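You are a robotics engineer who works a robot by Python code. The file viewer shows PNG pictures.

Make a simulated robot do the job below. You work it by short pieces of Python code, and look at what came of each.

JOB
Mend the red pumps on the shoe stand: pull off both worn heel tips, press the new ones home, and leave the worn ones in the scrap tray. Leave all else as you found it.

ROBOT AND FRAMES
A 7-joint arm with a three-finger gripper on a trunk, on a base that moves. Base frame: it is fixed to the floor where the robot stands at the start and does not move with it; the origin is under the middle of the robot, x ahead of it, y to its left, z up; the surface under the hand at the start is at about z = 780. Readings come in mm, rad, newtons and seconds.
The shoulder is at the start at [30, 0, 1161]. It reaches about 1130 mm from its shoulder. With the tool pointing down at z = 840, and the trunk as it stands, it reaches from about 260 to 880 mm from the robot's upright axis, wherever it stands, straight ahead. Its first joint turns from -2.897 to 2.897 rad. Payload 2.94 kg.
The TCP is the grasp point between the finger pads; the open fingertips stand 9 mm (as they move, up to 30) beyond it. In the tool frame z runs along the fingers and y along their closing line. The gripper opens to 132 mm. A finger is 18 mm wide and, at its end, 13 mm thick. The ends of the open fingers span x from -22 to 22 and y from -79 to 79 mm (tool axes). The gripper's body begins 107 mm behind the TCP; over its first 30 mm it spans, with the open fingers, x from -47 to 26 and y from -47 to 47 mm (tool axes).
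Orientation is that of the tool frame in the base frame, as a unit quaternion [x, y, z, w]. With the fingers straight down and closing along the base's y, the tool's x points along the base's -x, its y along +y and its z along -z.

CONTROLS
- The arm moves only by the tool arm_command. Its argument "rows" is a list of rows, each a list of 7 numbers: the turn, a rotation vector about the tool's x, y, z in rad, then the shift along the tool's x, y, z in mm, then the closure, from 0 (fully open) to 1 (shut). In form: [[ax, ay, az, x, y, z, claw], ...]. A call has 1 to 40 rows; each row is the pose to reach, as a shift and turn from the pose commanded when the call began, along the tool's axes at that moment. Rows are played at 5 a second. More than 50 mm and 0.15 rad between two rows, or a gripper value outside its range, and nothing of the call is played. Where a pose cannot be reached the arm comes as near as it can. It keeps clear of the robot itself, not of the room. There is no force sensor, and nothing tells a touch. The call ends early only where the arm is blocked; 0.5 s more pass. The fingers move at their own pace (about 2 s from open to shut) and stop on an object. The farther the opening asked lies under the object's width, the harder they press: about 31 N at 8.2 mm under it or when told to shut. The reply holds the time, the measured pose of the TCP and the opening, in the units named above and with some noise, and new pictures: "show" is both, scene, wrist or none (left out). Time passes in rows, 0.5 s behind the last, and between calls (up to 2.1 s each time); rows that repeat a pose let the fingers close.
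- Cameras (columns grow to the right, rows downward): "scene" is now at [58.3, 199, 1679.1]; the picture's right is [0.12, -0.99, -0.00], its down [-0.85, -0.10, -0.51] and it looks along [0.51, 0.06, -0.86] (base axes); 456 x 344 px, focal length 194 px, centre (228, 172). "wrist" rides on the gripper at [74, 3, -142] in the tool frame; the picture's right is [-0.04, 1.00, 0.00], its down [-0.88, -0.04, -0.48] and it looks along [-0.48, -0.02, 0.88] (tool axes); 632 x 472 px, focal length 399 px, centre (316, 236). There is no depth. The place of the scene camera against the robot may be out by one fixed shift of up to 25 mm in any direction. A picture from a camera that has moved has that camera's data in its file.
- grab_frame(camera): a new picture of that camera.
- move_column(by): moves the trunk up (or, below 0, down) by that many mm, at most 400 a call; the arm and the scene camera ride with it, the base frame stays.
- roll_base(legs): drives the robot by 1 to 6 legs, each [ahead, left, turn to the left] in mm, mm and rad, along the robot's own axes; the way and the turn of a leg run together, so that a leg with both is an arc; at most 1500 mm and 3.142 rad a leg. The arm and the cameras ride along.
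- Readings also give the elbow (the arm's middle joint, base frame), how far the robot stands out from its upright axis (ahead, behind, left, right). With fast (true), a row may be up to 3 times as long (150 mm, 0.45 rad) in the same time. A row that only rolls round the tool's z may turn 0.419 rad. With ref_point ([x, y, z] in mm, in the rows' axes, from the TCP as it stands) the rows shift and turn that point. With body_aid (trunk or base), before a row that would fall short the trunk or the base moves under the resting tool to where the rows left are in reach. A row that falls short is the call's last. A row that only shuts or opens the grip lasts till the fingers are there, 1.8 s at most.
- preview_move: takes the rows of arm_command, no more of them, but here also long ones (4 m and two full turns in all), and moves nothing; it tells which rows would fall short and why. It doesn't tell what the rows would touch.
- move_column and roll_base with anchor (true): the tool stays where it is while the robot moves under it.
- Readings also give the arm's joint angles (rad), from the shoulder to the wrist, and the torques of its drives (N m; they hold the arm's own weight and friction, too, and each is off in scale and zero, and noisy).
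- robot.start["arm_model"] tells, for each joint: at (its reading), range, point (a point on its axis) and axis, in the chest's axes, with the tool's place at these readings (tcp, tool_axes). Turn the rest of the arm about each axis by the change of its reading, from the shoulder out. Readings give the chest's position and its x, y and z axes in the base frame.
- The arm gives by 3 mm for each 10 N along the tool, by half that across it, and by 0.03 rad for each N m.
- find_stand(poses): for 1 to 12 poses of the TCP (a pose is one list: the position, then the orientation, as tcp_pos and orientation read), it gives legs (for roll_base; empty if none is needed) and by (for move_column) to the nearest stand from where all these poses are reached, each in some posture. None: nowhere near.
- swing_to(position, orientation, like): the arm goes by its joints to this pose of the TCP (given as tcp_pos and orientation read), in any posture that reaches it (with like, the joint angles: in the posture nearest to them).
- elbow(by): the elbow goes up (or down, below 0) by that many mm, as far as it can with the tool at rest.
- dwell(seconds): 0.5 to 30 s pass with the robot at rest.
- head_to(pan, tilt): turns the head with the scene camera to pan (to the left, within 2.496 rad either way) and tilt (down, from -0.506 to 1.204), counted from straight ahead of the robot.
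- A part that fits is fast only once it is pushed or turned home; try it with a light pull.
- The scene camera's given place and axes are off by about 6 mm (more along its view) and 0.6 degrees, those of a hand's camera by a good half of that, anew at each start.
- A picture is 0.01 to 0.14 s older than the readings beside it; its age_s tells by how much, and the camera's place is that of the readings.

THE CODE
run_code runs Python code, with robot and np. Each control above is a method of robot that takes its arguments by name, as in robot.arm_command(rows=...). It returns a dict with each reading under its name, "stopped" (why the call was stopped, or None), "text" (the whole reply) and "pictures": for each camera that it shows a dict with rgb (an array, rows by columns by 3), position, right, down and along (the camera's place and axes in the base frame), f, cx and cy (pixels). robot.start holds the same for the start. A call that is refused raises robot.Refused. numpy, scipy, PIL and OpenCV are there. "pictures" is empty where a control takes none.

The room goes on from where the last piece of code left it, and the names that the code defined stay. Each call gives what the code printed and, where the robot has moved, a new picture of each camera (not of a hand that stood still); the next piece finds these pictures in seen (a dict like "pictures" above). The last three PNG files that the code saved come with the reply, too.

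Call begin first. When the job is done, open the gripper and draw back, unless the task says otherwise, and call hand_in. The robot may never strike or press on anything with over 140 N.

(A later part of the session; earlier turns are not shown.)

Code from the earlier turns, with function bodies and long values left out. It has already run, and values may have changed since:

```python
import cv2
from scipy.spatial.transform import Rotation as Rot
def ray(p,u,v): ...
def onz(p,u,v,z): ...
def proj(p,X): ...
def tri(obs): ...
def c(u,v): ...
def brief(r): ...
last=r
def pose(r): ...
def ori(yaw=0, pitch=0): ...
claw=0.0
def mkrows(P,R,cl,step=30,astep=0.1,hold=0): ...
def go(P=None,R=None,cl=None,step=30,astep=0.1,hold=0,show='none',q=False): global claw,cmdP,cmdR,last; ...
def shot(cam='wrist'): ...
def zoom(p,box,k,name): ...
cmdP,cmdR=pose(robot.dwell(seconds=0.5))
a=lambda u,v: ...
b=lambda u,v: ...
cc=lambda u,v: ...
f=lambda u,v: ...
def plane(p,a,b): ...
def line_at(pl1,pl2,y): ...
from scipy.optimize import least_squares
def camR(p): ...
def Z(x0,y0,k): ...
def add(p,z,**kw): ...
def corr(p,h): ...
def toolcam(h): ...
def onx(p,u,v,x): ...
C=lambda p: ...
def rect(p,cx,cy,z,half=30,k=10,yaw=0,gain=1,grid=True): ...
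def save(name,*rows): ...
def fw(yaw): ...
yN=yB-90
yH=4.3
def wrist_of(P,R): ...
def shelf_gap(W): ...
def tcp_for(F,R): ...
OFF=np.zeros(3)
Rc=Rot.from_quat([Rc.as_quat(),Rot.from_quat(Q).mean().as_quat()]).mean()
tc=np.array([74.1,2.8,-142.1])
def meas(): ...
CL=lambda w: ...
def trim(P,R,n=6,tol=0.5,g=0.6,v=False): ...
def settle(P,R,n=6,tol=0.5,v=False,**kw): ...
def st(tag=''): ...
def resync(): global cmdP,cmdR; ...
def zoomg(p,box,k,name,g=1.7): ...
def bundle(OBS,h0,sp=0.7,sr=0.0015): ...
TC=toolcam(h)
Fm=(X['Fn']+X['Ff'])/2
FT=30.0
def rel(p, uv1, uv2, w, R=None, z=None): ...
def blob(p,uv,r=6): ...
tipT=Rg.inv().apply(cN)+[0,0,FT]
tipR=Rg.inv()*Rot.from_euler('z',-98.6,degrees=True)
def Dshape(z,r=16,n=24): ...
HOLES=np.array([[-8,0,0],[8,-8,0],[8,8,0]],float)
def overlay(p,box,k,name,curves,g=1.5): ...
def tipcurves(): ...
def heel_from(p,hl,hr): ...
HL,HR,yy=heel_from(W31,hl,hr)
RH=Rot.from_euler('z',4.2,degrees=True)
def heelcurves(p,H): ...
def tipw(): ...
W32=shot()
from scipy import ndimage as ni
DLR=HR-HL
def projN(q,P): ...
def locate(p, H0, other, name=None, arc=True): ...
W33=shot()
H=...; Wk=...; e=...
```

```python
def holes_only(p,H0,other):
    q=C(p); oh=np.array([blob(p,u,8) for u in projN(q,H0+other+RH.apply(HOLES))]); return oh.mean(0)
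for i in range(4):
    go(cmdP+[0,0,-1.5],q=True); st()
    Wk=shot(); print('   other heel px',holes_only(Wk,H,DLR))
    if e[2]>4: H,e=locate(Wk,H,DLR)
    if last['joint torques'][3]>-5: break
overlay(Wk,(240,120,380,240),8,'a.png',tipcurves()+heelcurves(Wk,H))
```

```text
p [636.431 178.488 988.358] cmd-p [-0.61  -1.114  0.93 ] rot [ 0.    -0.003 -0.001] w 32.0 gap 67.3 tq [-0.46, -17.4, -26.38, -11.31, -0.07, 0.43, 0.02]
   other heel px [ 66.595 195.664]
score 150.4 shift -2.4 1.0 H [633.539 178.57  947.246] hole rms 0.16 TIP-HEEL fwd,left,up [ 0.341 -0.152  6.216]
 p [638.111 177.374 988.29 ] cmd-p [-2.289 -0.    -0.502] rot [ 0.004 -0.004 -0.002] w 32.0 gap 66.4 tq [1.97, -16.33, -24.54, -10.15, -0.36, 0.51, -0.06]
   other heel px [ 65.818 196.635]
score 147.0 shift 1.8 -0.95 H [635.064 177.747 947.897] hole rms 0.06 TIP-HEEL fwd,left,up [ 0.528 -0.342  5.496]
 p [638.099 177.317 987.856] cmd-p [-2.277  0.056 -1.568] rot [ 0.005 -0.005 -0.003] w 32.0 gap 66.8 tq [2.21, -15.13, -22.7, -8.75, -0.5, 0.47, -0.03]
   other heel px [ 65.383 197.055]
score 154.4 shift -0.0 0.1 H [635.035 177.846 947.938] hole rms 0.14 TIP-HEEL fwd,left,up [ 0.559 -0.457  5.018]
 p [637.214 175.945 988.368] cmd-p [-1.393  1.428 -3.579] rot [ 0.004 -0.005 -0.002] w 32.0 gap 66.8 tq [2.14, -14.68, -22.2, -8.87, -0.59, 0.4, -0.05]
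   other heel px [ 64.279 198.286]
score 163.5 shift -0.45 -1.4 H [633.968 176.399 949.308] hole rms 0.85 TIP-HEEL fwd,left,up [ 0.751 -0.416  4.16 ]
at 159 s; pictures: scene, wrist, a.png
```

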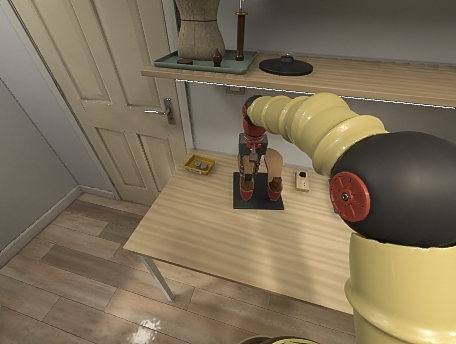

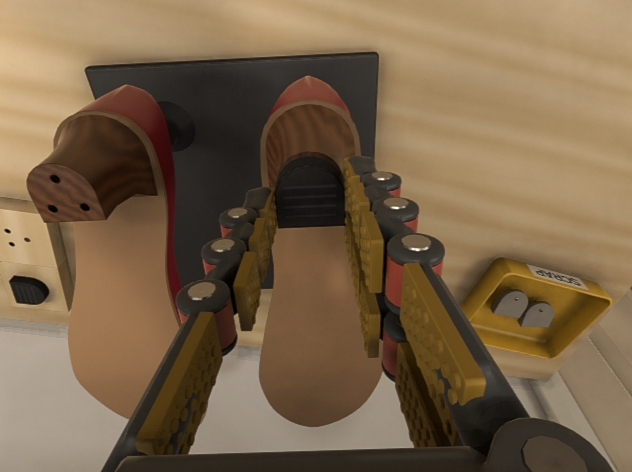

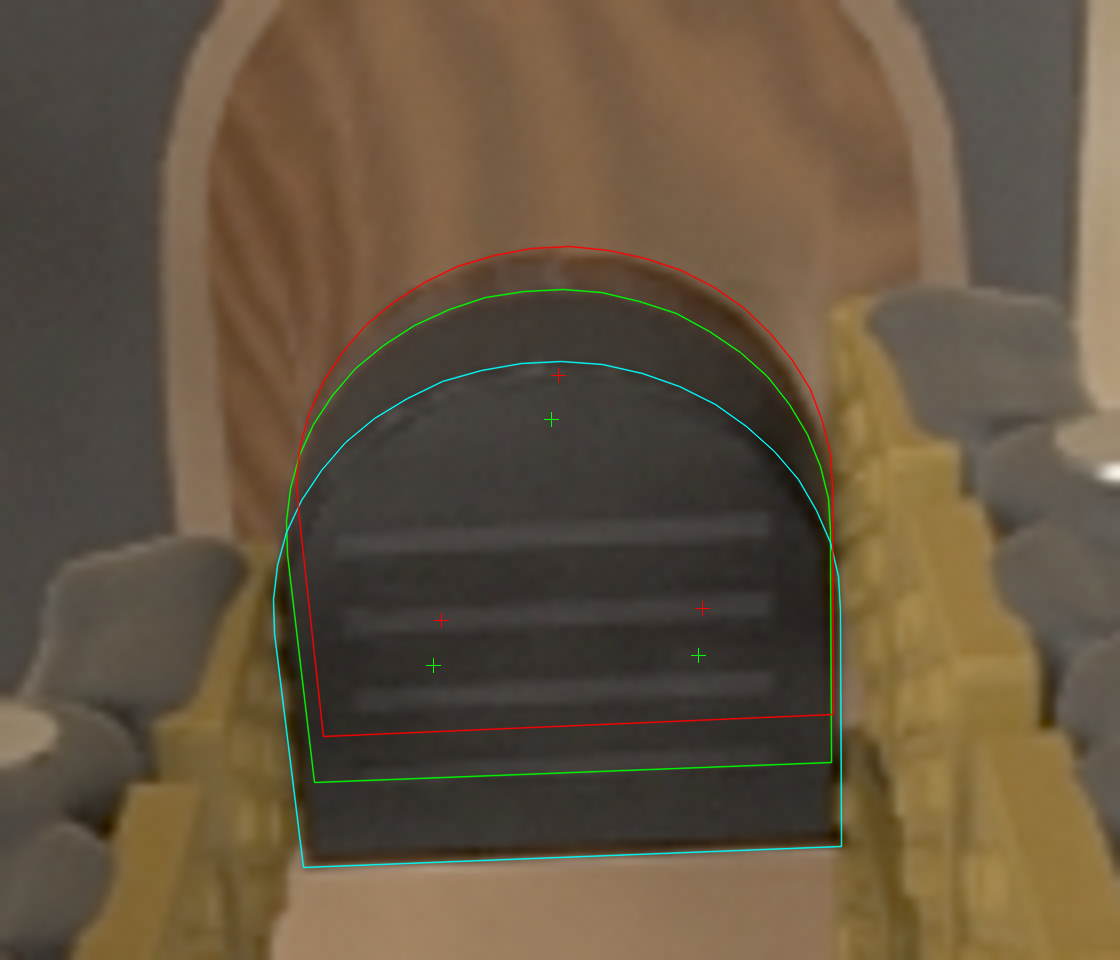

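```python
go(cmdP+[0,0.5,0],q=True)
for i in range(7):
    go(cmdP+[0,0,-1.5],q=True); p,_=st()
    Wk=shot(); Hh=H.copy(); print('   other heel px',holes_only(Wk,H,DLR),'F~',round((last['joint torques'][2]+30.2)/0.57,1))
    if last['joint torques'][2]>-12: break
overlay(Wk,(240,120,380,240),8,'a.png',tipcurves())
```

```text
p [637.054 177.547 986.684] cmd-p [-1.233  0.327 -3.395] rot [ 0.003 -0.005 -0.004] w 32.0 gap 68.5 tq [-0.5, -13.4, -19.88, -7.4, -0.06, 0.06, 0.0]
   other heel px [ 63.67  198.855] F~ 18.1
 p [637.021 177.51  986.629] cmd-p [-1.199  0.364 -4.841] rot [ 0.003 -0.006 -0.004] w 32.0 gap 68.7 tq [-0.39, -12.97, -20.47, -7.83, -0.06, 0.03, 0.0]
   other heel px [ 63.623 198.863] F~ 17.1
 p [636.645 179.194 985.339] cmd-p [-0.823 -1.321 -5.051] rot [ 0.002 -0.004 -0.002] w 32.0 gap 69.7 tq [-0.43, -12.01, -18.24, -6.3, 0.13, -0.15, -0.01]
   other heel px [ 63.195 199.232] F~ 21.0
 p [637.851 178.642 982.334] cmd-p [-2.03  -0.769 -3.546] rot [-0.    -0.004 -0.002] w 32.0 gap 71.3 tq [-0.39, -14.58, -21.25, -8.07, 0.12, -0.24, -0.03]
   other heel px [ 59.449 202.881] F~ 15.7
 p [637.781 178.602 982.195] cmd-p [-1.959 -0.729 -4.907] rot [-0.    -0.006 -0.002] w 32.0 gap 71.8 tq [-0.5, -13.1, -19.43, -6.98, 0.02, 0.1, 0.01]
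   other heel px [ 59.159 203.217] F~ 18.9
 p [637.721 178.642 982.152] cmd-p [-1.9   -0.769 -6.364] rot [-0.001 -0.005 -0.002] w 32.0 gap 71.8 tq [0.52, -11.48, -17.7, -5.98, 0.13, -0.49, -0.06]
   other heel px [ 59.169 203.202] F~ 21.9
 p [637.807 178.692 982.141] cmd-p [-1.986 -0.818 -7.853] rot [-0.001 -0.005 -0.002] w 32.0 gap 71.7 tq [-0.84, -10.87, -15.62, -4.34, 0.02, -0.18, 0.03]
   other heel px [ 59.18  203.125] F~ 25.6
at 162 s; pictures: scene, wrist, a.png
```

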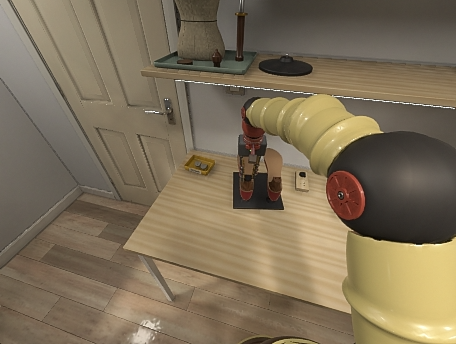

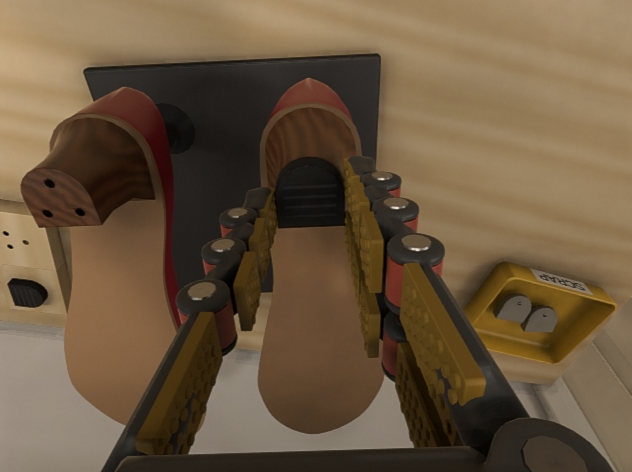

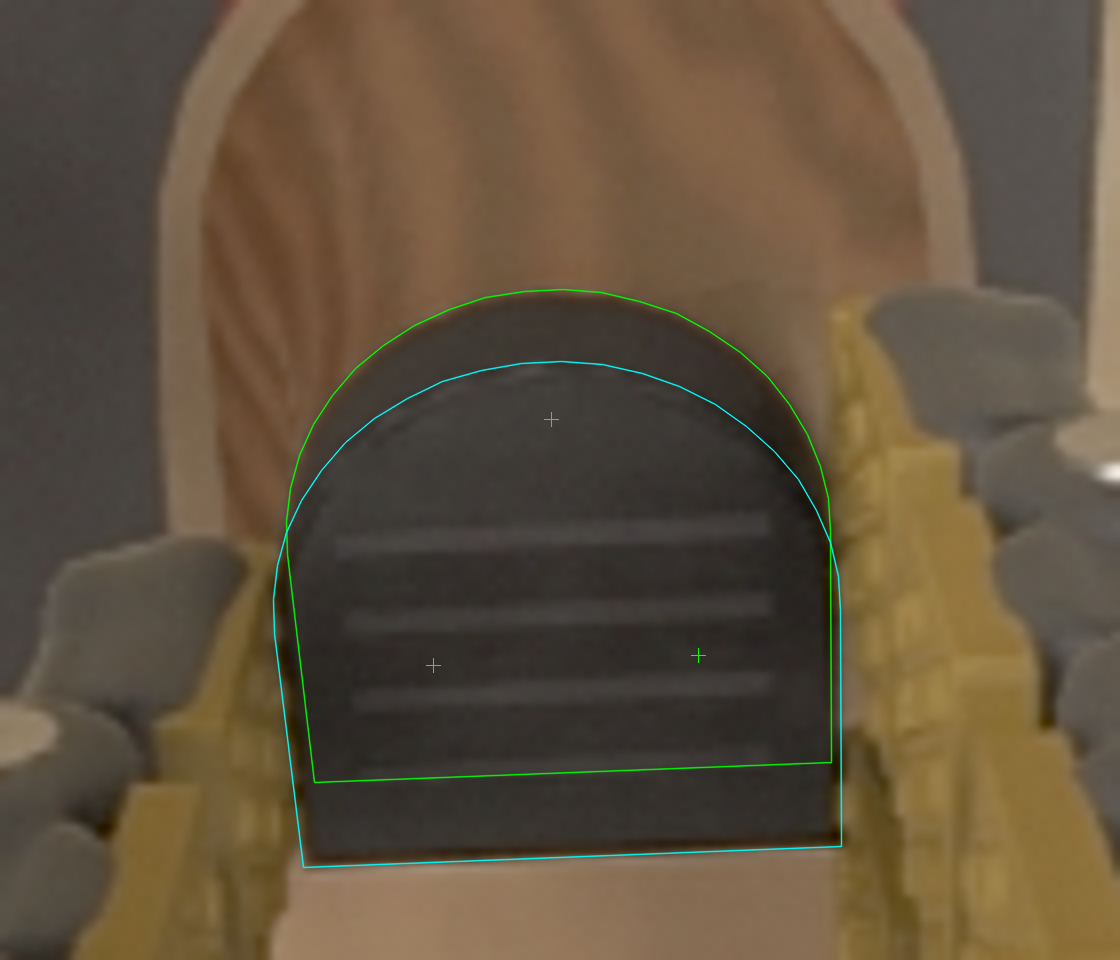

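```python
def rep(tag):
    p,_=st(tag); print('   other heel px',holes_only(shot(),H,DLR),'F~',round((last['joint torques'][2]+30.2)/0.57,1))
go(cmdP+[0,0,-3],q=True); rep('press')
go(cmdP+[0,0,13],q=True,step=4); rep('neutral')
go(cmdP+[0,0,2.5],q=True); rep('pull')
```

```text
press p [636.97  177.747 981.931] cmd-p [ -1.148   0.127 -10.643] rot [ 0.002 -0.007 -0.003] w 32.0 gap 72.6 tq [-0.71, -8.6, -11.88, -1.82, 0.12, -0.04, 0.03]
   other heel px [ 59.025 203.126] F~ 32.1
neutral p [637.778 177.983 982.754] cmd-p [-1.957 -0.109  1.534] rot [-0.001 -0.004 -0.001] w 32.0 gap 71.0 tq [-0.22, -18.75, -28.31, -12.71, 0.05, 0.16, 0.01]
   other heel px [ 59.087 202.925] F~ 3.3
pull p [637.76  177.993 982.741] cmd-p [-1.938 -0.119  4.047] rot [-0.001 -0.004 -0.001] w 32.0 gap 71.0 tq [-0.33, -20.51, -30.89, -13.63, 0.14, 0.87, -0.03]
   other heel px [ 59.106 202.927] F~ -1.2
at 164 s; pictures: scene, wrist
```

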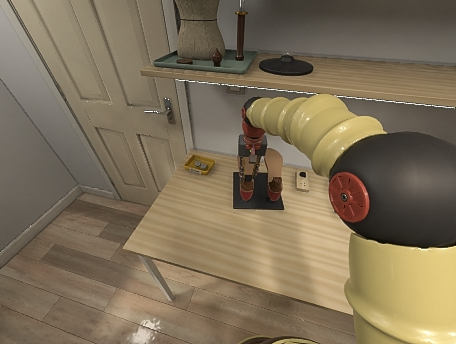

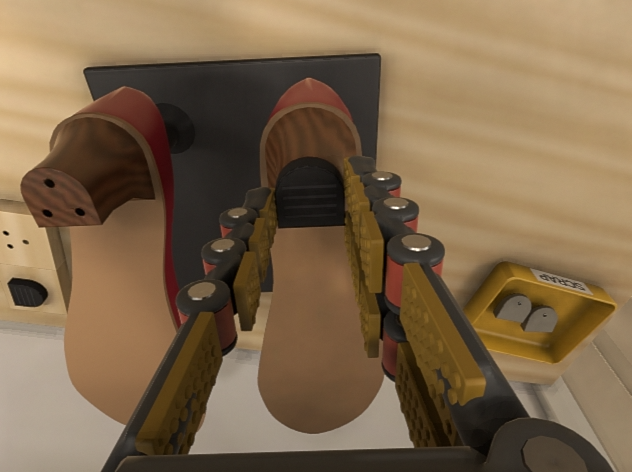

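```python
go(cmdP+[0,0,2.5],q=True); rep('pull')
go(cmdP+[0,0,-10],q=True,step=3); rep('press')
go(cmdP+[0,0,5.5],q=True,step=3); rep('neutral')
go(cl=CL(50),hold=4,q=True); st()
W34=shot(); zoomg(W34,(240,120,380,240),8,'a.png')
go(cmdP+[-15,0,16],q=True,step=8); st()
go([575,175,1000],ori(yH,18),q=True); resync()
go([590,176,975],ori(yH,55),q=True,cl=CL(70)); st()
W35=shot(); zoomg(W35,(230,130,400,280),7,'b.png',1.4)
```

```text
pull p [637.741 177.983 982.759] cmd-p [-1.92  -0.109  6.529] rot [-0.001 -0.003 -0.001] w 32.0 gap 70.8 tq [-0.22, -22.37, -33.5, -15.54, 0.16, 1.17, -0.02]
   other heel px [ 59.179 202.931] F~ -5.8
press p [637.552 177.543 981.794] cmd-p [-1.73   0.33  -2.506] rot [ 0.002 -0.008 -0.001] w 32.0 gap 72.5 tq [-0.41, -13.97, -20.48, -7.35, 0.23, 1.04, -0.02]
   other heel px [ 59.012 203.138] F~ 17.1
neutral p [637.524 178.351 982.394] cmd-p [-1.703 -0.477  2.394] rot [-0.002 -0.007  0.   ] w 32.0 gap 72.0 tq [-0.83, -19.0, -28.17, -12.01, 0.39, 0.79, -0.02]
   other heel px [ 59.247 202.844] F~ 3.6
 p [636.662 177.755 980.875] cmd-p [-0.84   0.119  3.913] rot [-0.002  0.004 -0.004] w 50.2 gap 71.6 tq [-0.46, -19.83, -30.17, -14.55, 0.14, -0.43, 0.04]
 p [620.703 177.948 998.374] cmd-p [ 0.118 -0.075  2.414] rot [-0.003  0.003 -0.001] w 50.2 gap 70.9 tq [-0.44, -18.24, -29.79, -14.73, 0.22, -0.31, 0.02]
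 p [589.809 175.806 974.099] cmd-p [0.191 0.194 0.901] rot [-0.001 -0.003  0.005] w 70.0 gap 323.7 tq [-0.17, -9.36, -30.87, -15.91, -0.49, -0.23, 0.11]
at 173 s; pictures: scene, wrist, a.png, b.png
```

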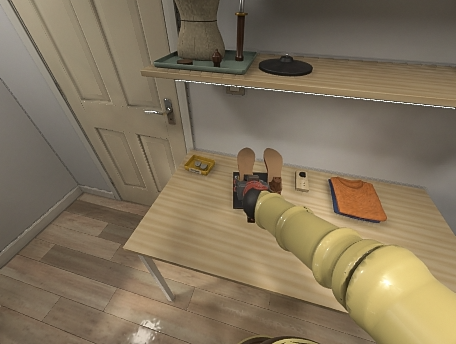

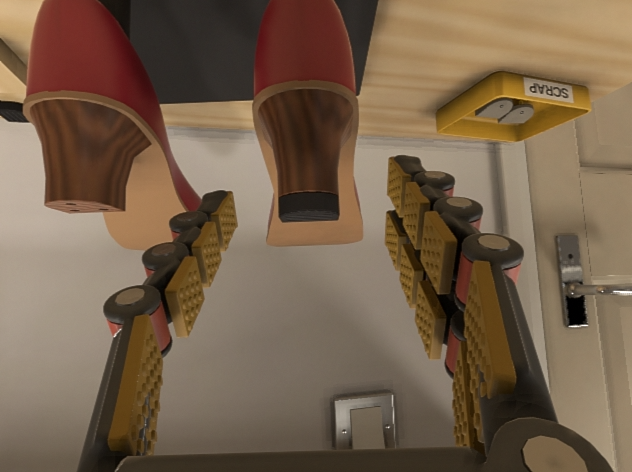

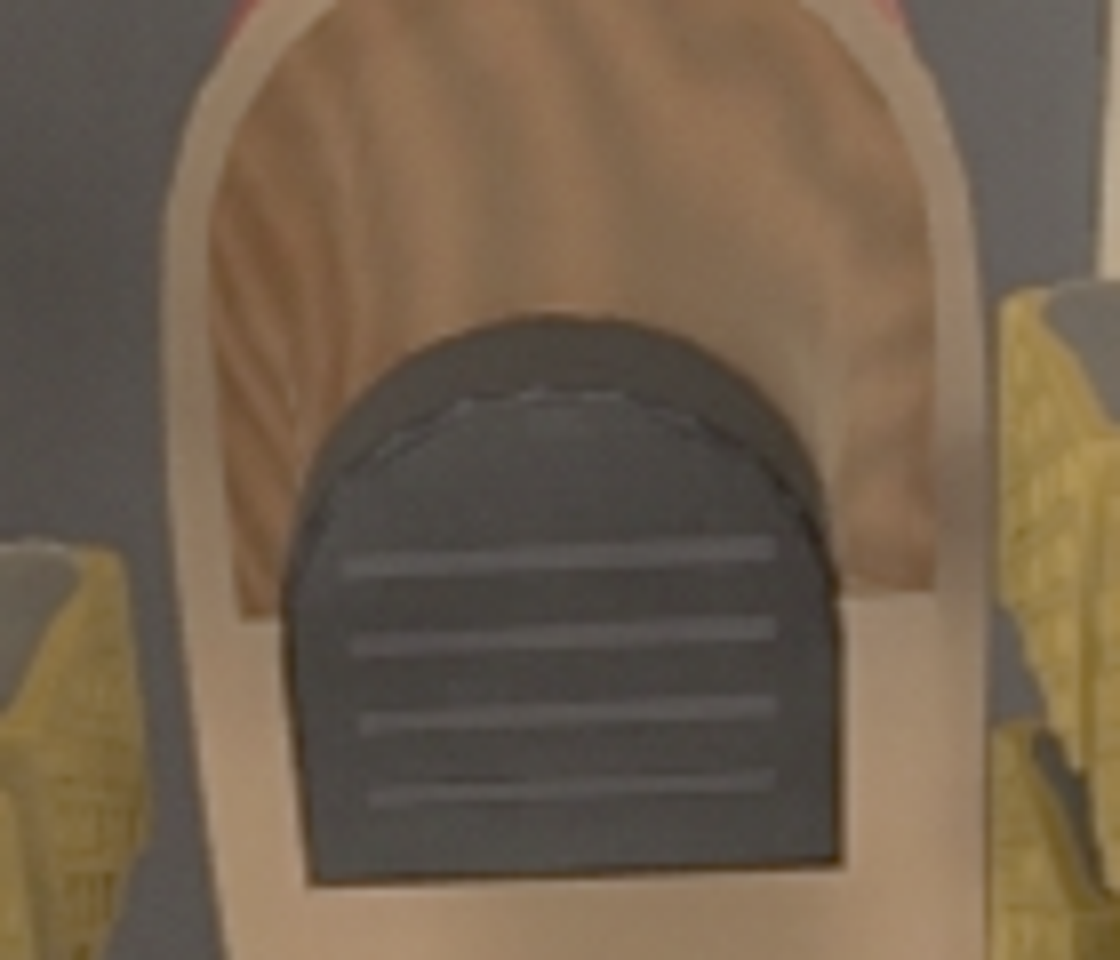

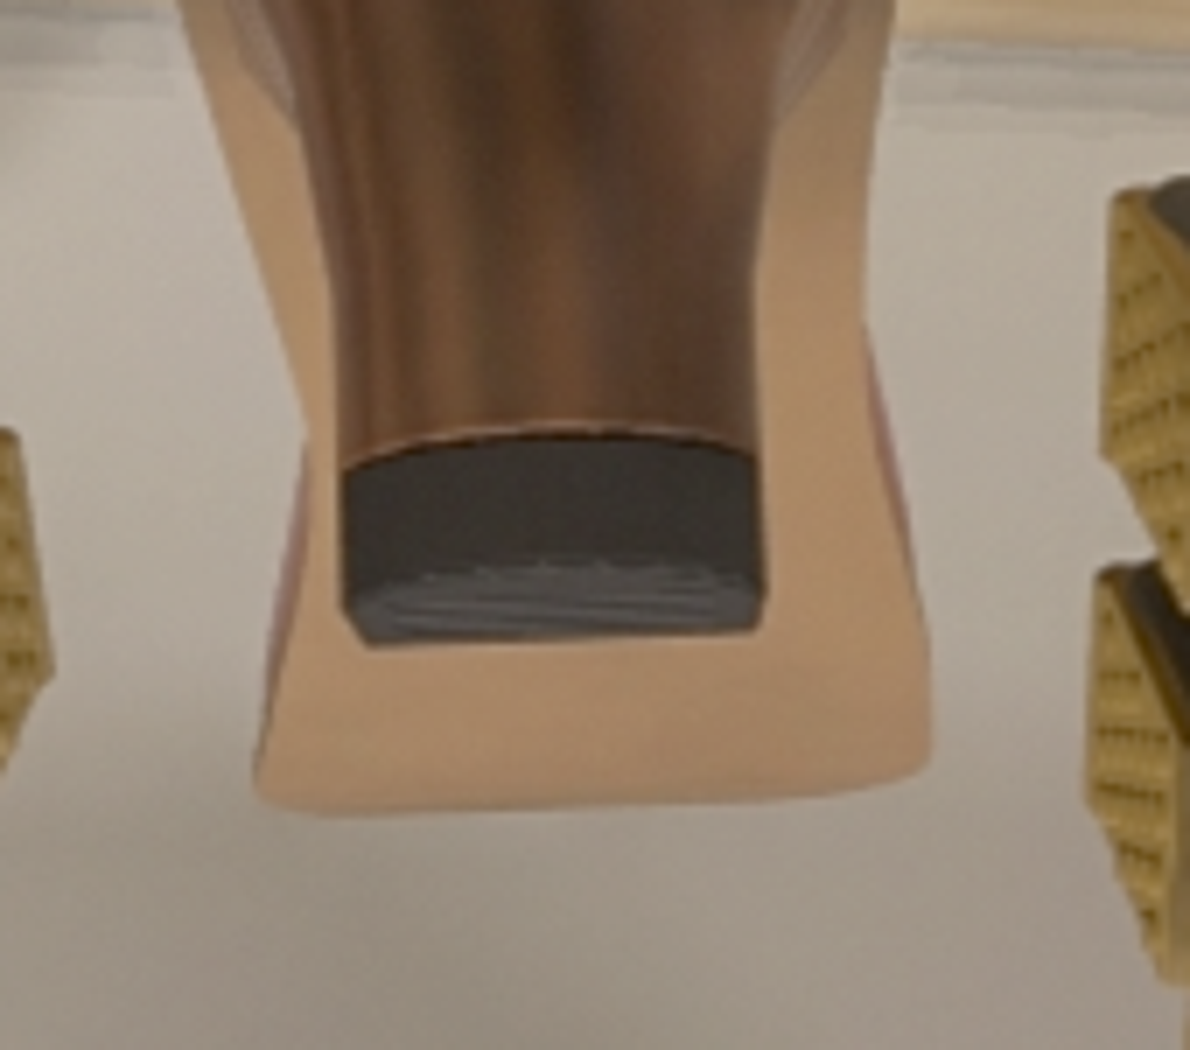

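```python
go([565,170,1000],ori(yH,22),q=True,cl=CL(44))
go([560,-100,1000],ori(0,20),q=True)
go([645,-135,920],ori(0,15),q=True)
RF=ori(yN,10.5)
go([710,-140,900],RF,q=True); st()
FF=Fm-8.5*fw(yN); FF[2]=798.2+22*np.sin(np.radians(10.5))+1.5
PF=tcp_for(FF,RF); print(PF)
pv=robot.preview_move(rows=mkrows(PF+[0,-8,45],RF,claw))['text'];print(pv)
print(robot.preview_move(rows=mkrows(PF+[0,0,-3],RF,claw))['text'])
if pv.startswith('every'):
    OFF[:]=cmdP-meas()[0]
    go(PF+[0,-8,45]+OFF,RF,q=True); st(); print(last['joint angles'],last['elbow'])
    S7=shot('scene'); zoom(S7,(240,110,380,220),8,'b.png')
```

```text
p [ 711.603 -137.96   898.322] cmd-p [-1.603 -2.04   1.678] rot [-0.002  0.001  0.   ] w 44.1 gap 132.3 tq [-0.97, -24.67, -32.66, -13.98, -0.38, -0.1, 0.04]
[ 846.765 -115.299  833.207]
every row is in reach
every row is in reach
 p [ 847.85  -123.724  879.683] cmd-p [-2.688 -1.616  0.202] rot [-0.005  0.002  0.003] w 44.1 gap 151.1 tq [-0.14, -30.9, -35.95, -14.91, -0.34, -0.06, 0.06]
[0.091, 1.028, 0.023, 0.637, -0.187, 1.461, 1.651] [433.4, -33.7, 1154.4]
at 185 s; pictures: scene, wrist, b.png
```

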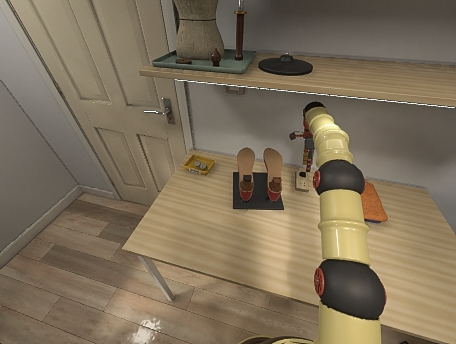

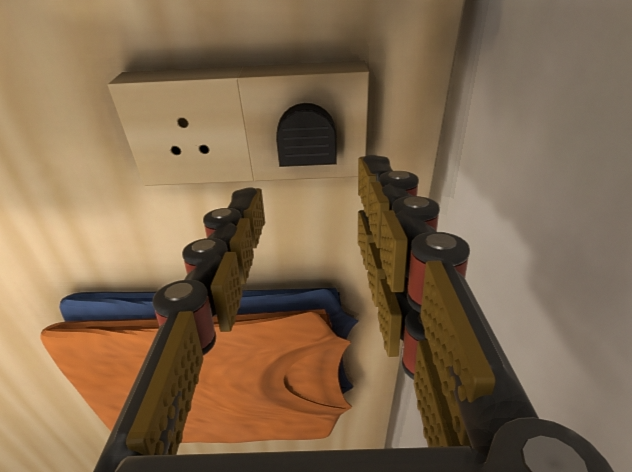

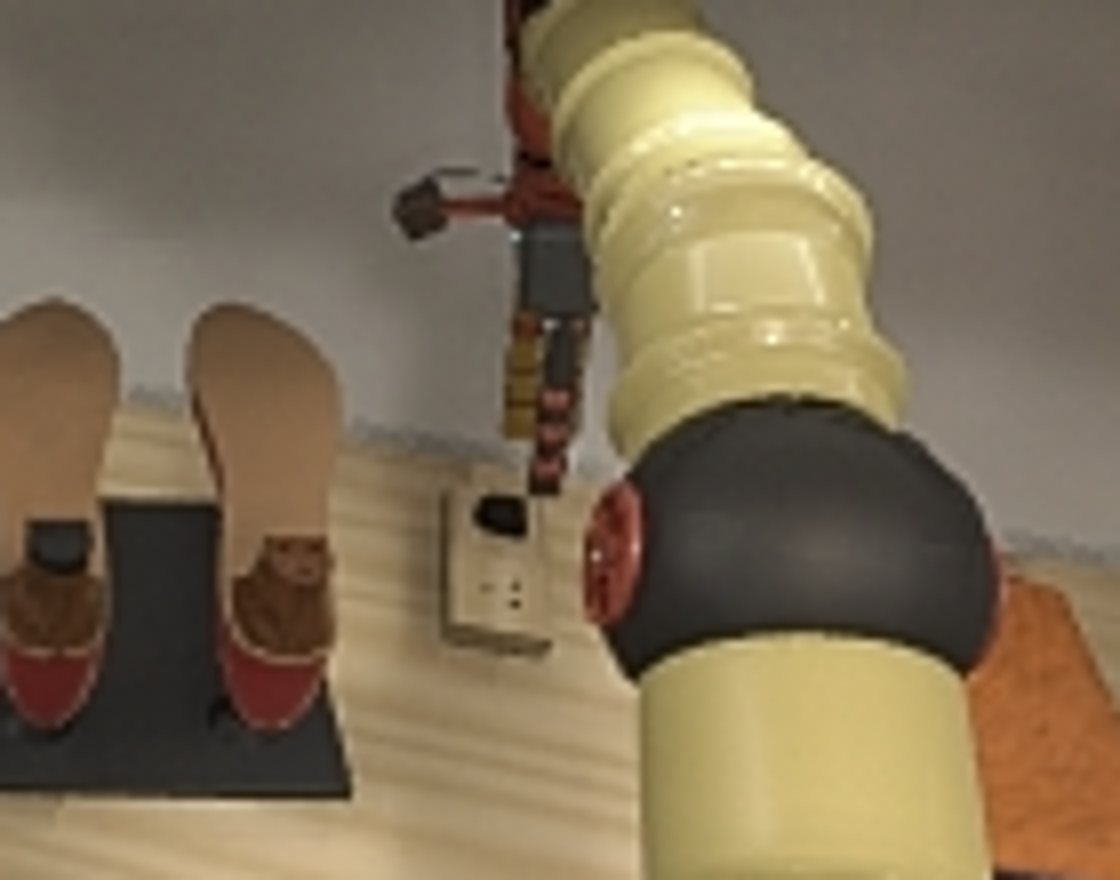

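```python
go(PF+[-0.7,0,11]+OFF,RF,q=True,step=10); st()
W36=shot(); zoomg(W36,(80,90,400,250),4,'a.png')
zoomg(W36,(220,100,420,260),6,'b.png')
```

```text
p [ 845.008 -115.434  845.797] cmd-p [-0.546 -1.905  0.088] rot [-0.005  0.002  0.002] w 44.1 gap 184.9 tq [-0.21, -30.53, -35.77, -14.94, -0.27, 0.08, 0.03]
at 187 s; pictures: scene, wrist, a.png, b.png
```

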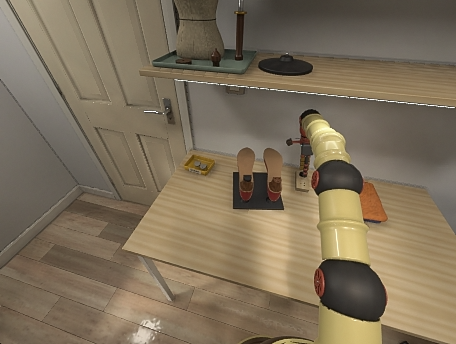

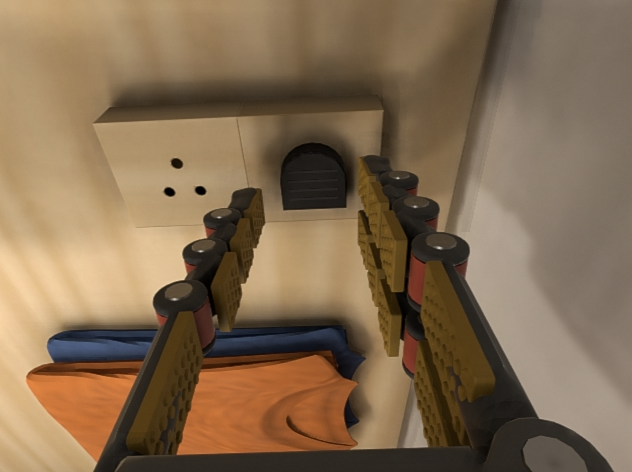

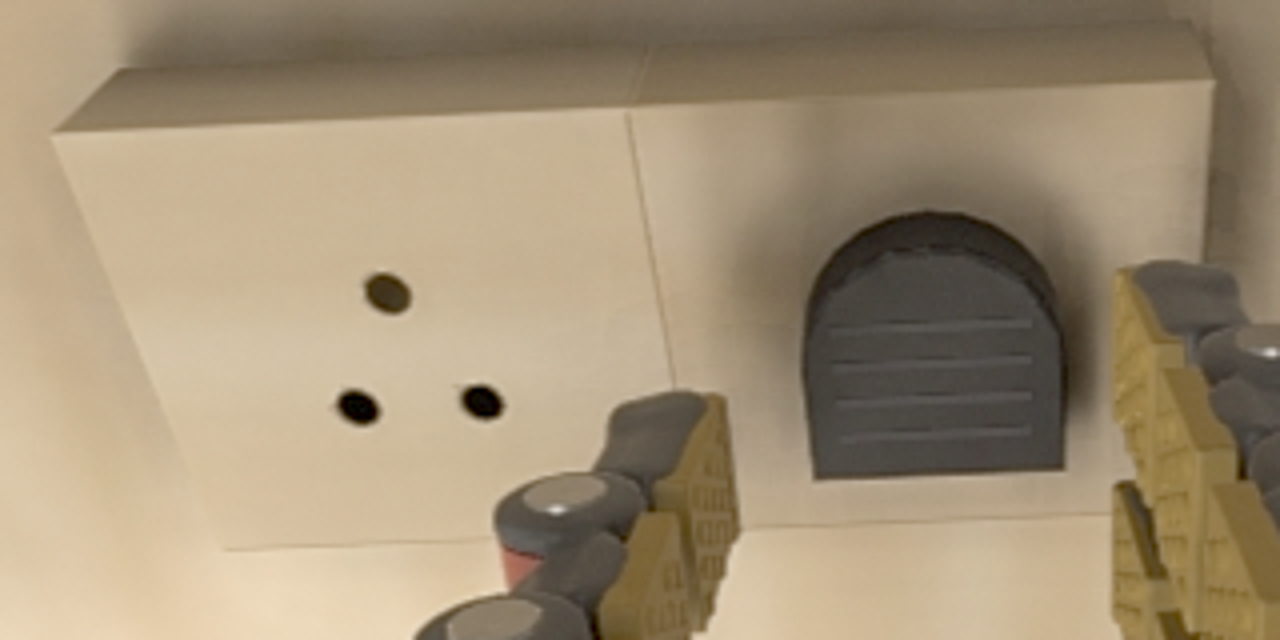

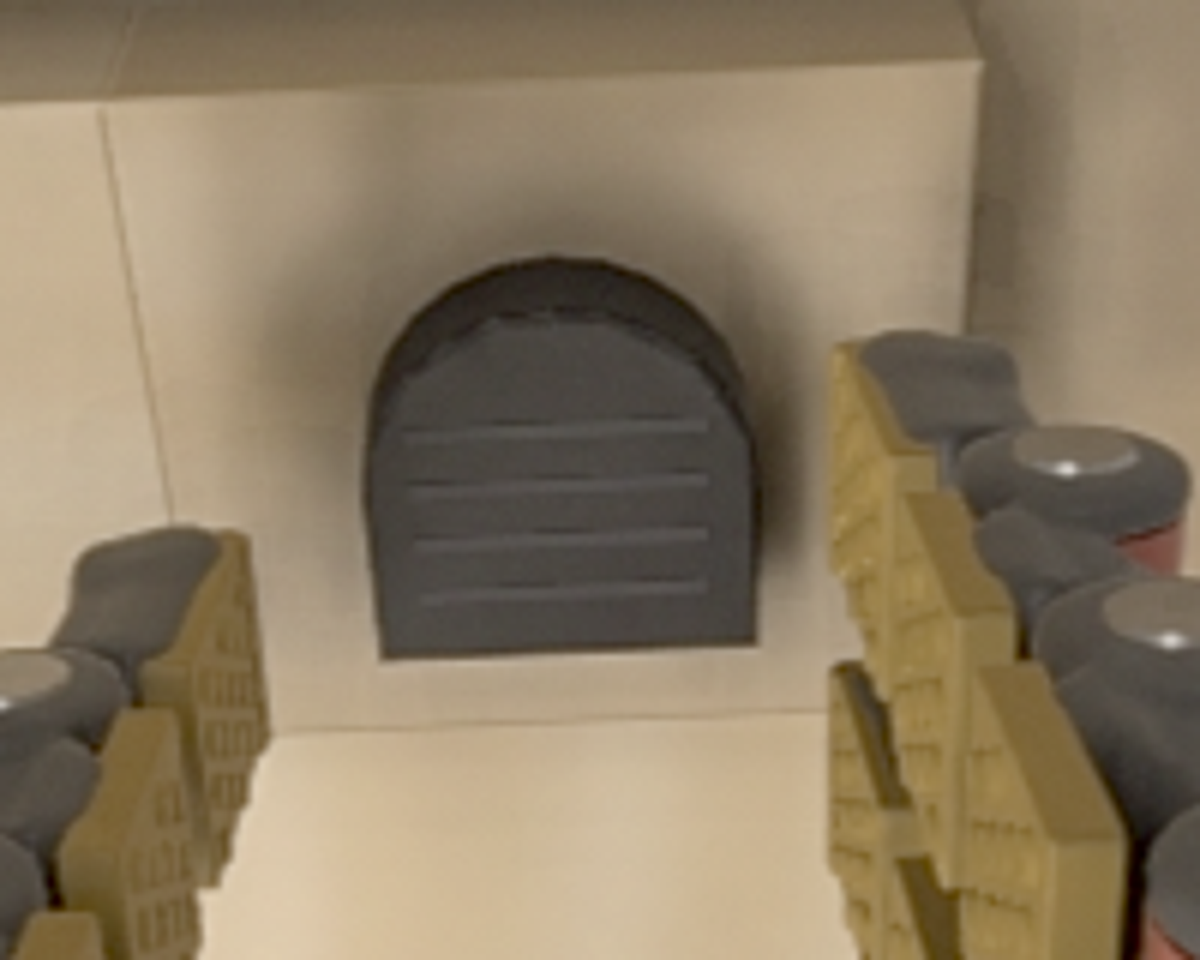

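```python
z_=Z(80,90,4)
m,d=rel(W36,z_(51,133),z_(1215,80),132.0)
cF=d+30*fw(-98.65)+33*fw(-8.65); print('centre rel',cF@fw(yN),cF@fw(yN+90),cF[2])
z_=Z(220,100,6); rel(W36,z_(381,661),z_(757,645),31.6,z=m[2]+9.3)
dd=cF+7.5*fw(yN)
go(cmdP+[dd[0],dd[1],cF[2]+6+4],q=True,step=4); st()
for i in range(8):
    go(cmdP+[0,0,-1.1],q=True); p,_=st('dn')
    if last['joint torques'][2]>-34.0: break
W37=shot(); zoomg(W37,(80,90,400,250),4,'a.png'); zoomg(W37,(220,100,420,260),6,'b.png')
```

```text
mid [818.758 -80.411 796.862] w 132.0 rel fwd,left,up [-36.375 -31.113 -19.466] yaw seg -98.47 tool -98.51
centre rel -6.29646717722624 1.7960205663619184 -19.46612594793737
mid [ 844.569 -130.637  806.162] w 31.62 rel fwd,left,up [  9.481   1.843 -10.166] yaw seg -98.35 tool -98.51
 p [ 848.493 -115.588  838.749] cmd-p [-2.437 -3.212 -2.33 ] rot [-0.005 -0.     0.001] w 44.1 gap 192.0 tq [0.24, -30.79, -35.19, -14.26, -0.34, -0.11, 0.02]
dn p [ 847.516 -116.576  836.316] cmd-p [-1.46  -2.223 -0.997] rot [-0.004  0.002  0.   ] w 44.1 gap 194.4 tq [-0.47, -31.14, -35.75, -14.47, -0.33, -0.09, 0.06]
dn p [ 848.143 -116.703  833.954] cmd-p [-2.086 -2.096  0.265] rot [-0.005  0.     0.002] w 44.1 gap 196.8 tq [-0.11, -31.19, -35.28, -14.32, -0.36, -0.11, 0.05]
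dn p [ 849.115 -117.463  833.269] cmd-p [-3.058 -1.336 -0.15 ] rot [-0.004  0.003  0.002] w 44.1 gap 197.5 tq [-0.49, -31.83, -35.99, -14.57, -0.35, -0.11, 0.07]
dn p [ 849.339 -117.481  831.774] cmd-p [-3.283 -1.318  0.245] rot [-0.004  0.002  0.003] w 44.1 gap 198.9 tq [-0.81, -30.6, -35.49, -14.53, -0.14, -0.16, 0.02]
dn p [ 849.257 -117.316  831.77 ] cmd-p [-3.201 -1.484 -0.851] rot [-0.004 -0.     0.003] w 44.1 gap 198.9 tq [-3.25, -29.68, -33.22, -12.98, 0.22, 0.02, 0.0]
at 191 s; pictures: scene, wrist, a.png, b.png
```

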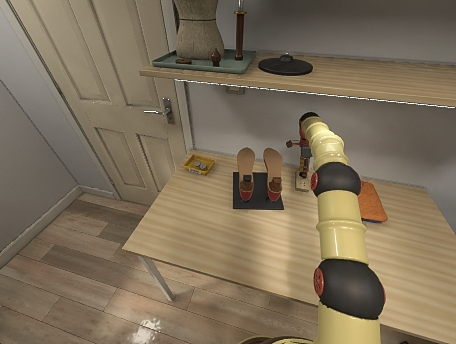

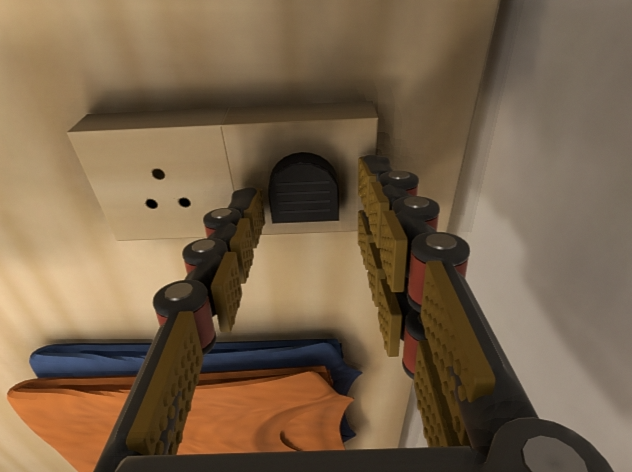

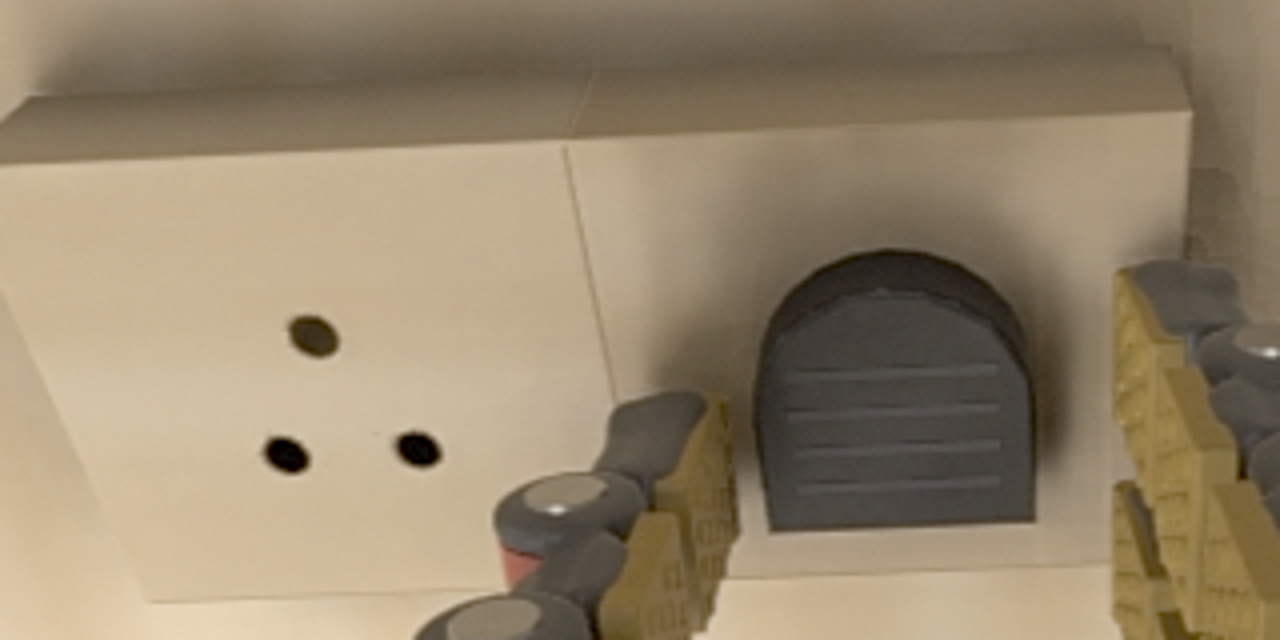

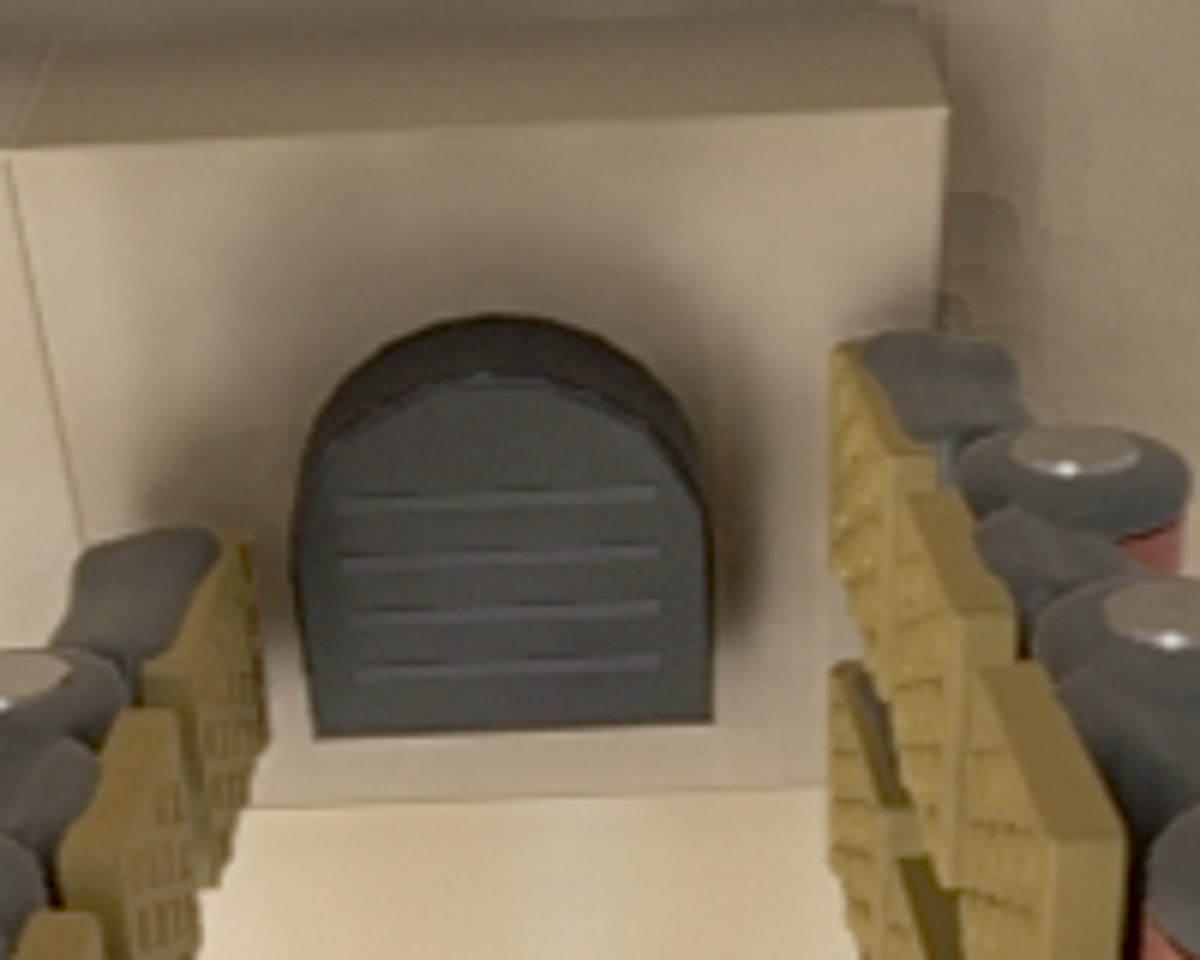

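```python
def blockrel(p,Bfp_uv,guess):
    q=C(p); hs=np.array([blob(p,u,8) for u in guess]); Rt=camR(p)*Rc.inv(); F=p['position']-Rt.apply(tc)+Rt.apply([0,0,FT])
    def res(x):
        Rb=Rot.from_euler('z',x[3],degrees=True)
        return np.r_[(projN(q,x[:3]+Rb.apply(HOLES+[0,-66,0]))-hs).ravel(),(projN(q,[x[:3]+Rb.apply([-30,33,0])])-Bfp_uv).ravel()]
    o=least_squares(res,[847,-114,798,-98.6]); d=o.x[:3]-F
    print('centre',o.x,'rms',np.sqrt(np.mean(o.fun**2)).round(2),'rel',np.array([d@fw(yN),d@fw(yN+90),d[2]])); return d,hs,o.x
d,hs,_=blockrel(W36,Z(80,90,4)(1215,80),[(177,163),(169.5,192),(200.5,190.5)])
d,hs,_=blockrel(W37,Z(220,100,6)(949,106),[(158.5,174),(151.7,203.7),(184.7,202.5)])
dd=d+7.3*fw(yN)
go(cmdP+[0,0,2.5],q=True)
go(cmdP+[dd[0],dd[1],0],q=True,cl=CL(37),hold=2); st()
W38=shot(); zoomg(W38,(220,100,420,260),6,'b.png')
```

```text
centre [ 846.937 -114.751  797.35   -98.448] rms 0.02 rel [ -6.585   1.819 -18.979]
centre [ 847.26  -113.812  796.789  -98.435] rms 0.02 rel [-8.746 -2.537 -5.505]
 p [ 846.696 -115.537  834.287] cmd-p [-2.93  -1.451 -0.868] rot [-0.005  0.001  0.003] w 37.2 gap 196.5 tq [-0.32, -31.03, -36.35, -15.05, -0.28, 0.12, 0.01]
at 192 s; pictures: scene, wrist, b.png
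```

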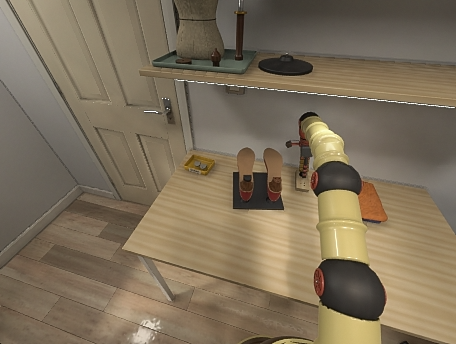

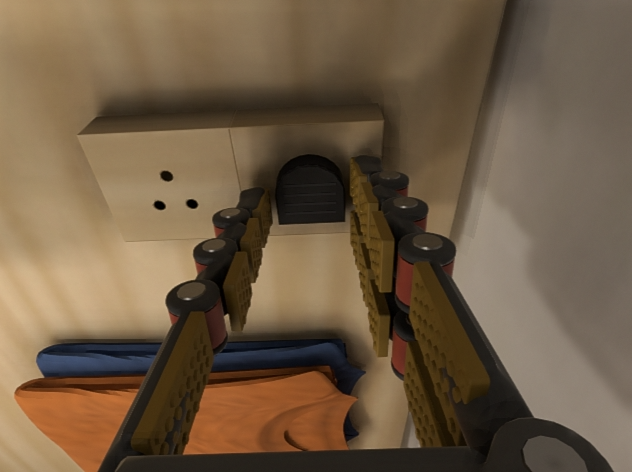

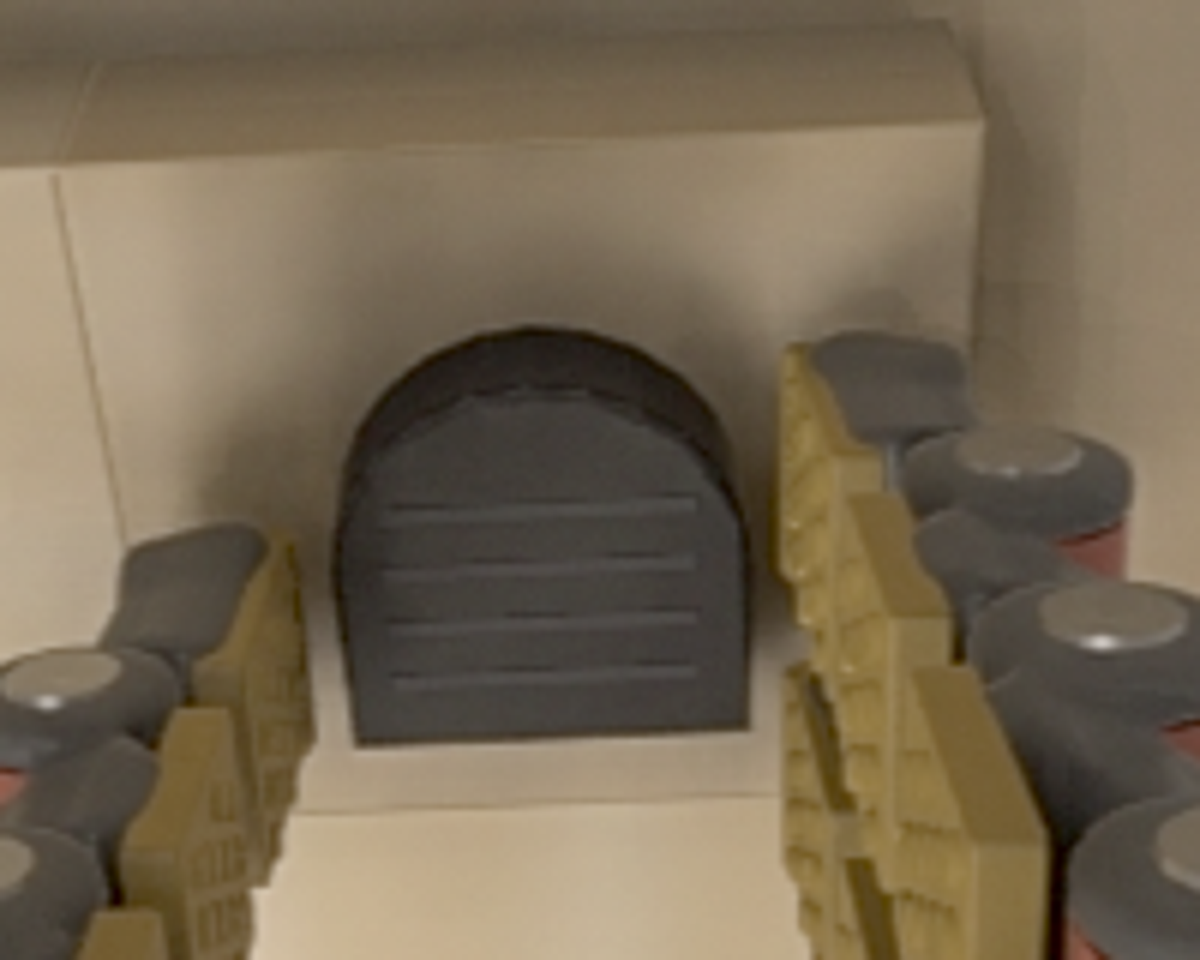

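```python
d,hs,_=blockrel(W38,Z(220,100,6)(985,119),[(167,176),(160,205),(192,204)])
dd=d+7.3*fw(yN)
go(cmdP+[0.6*dd[0],0.6*dd[1],d[2]+5.5],q=True); st()
W39=shot(); zoomg(W39,(220,100,420,260),6,'a.png')
go(cl=CL(20),hold=6,q=True); st('grip')
W40=shot(); zoomg(W40,(220,100,420,260),6,'b.png')
```

```text
centre [ 847.254 -114.178  798.046  -98.189] rms 0.04 rel [-7.044  0.349 -6.771]
 p [ 847.821 -115.095  833.273] cmd-p [-3.871 -2.077 -1.126] rot [-0.004  0.001  0.003] w 36.8 gap 197.4 tq [-0.43, -30.92, -34.83, -13.89, -0.26, -0.13, 0.06]
grip p [ 847.797 -115.073  833.045] cmd-p [-3.847 -2.099 -0.898] rot [-0.004 -0.     0.002] w 32.1 gap 197.6 tq [-0.54, -29.92, -34.23, -13.34, -0.21, 0.47, 0.05]
at 195 s; pictures: scene, wrist, a.png, b.png
```

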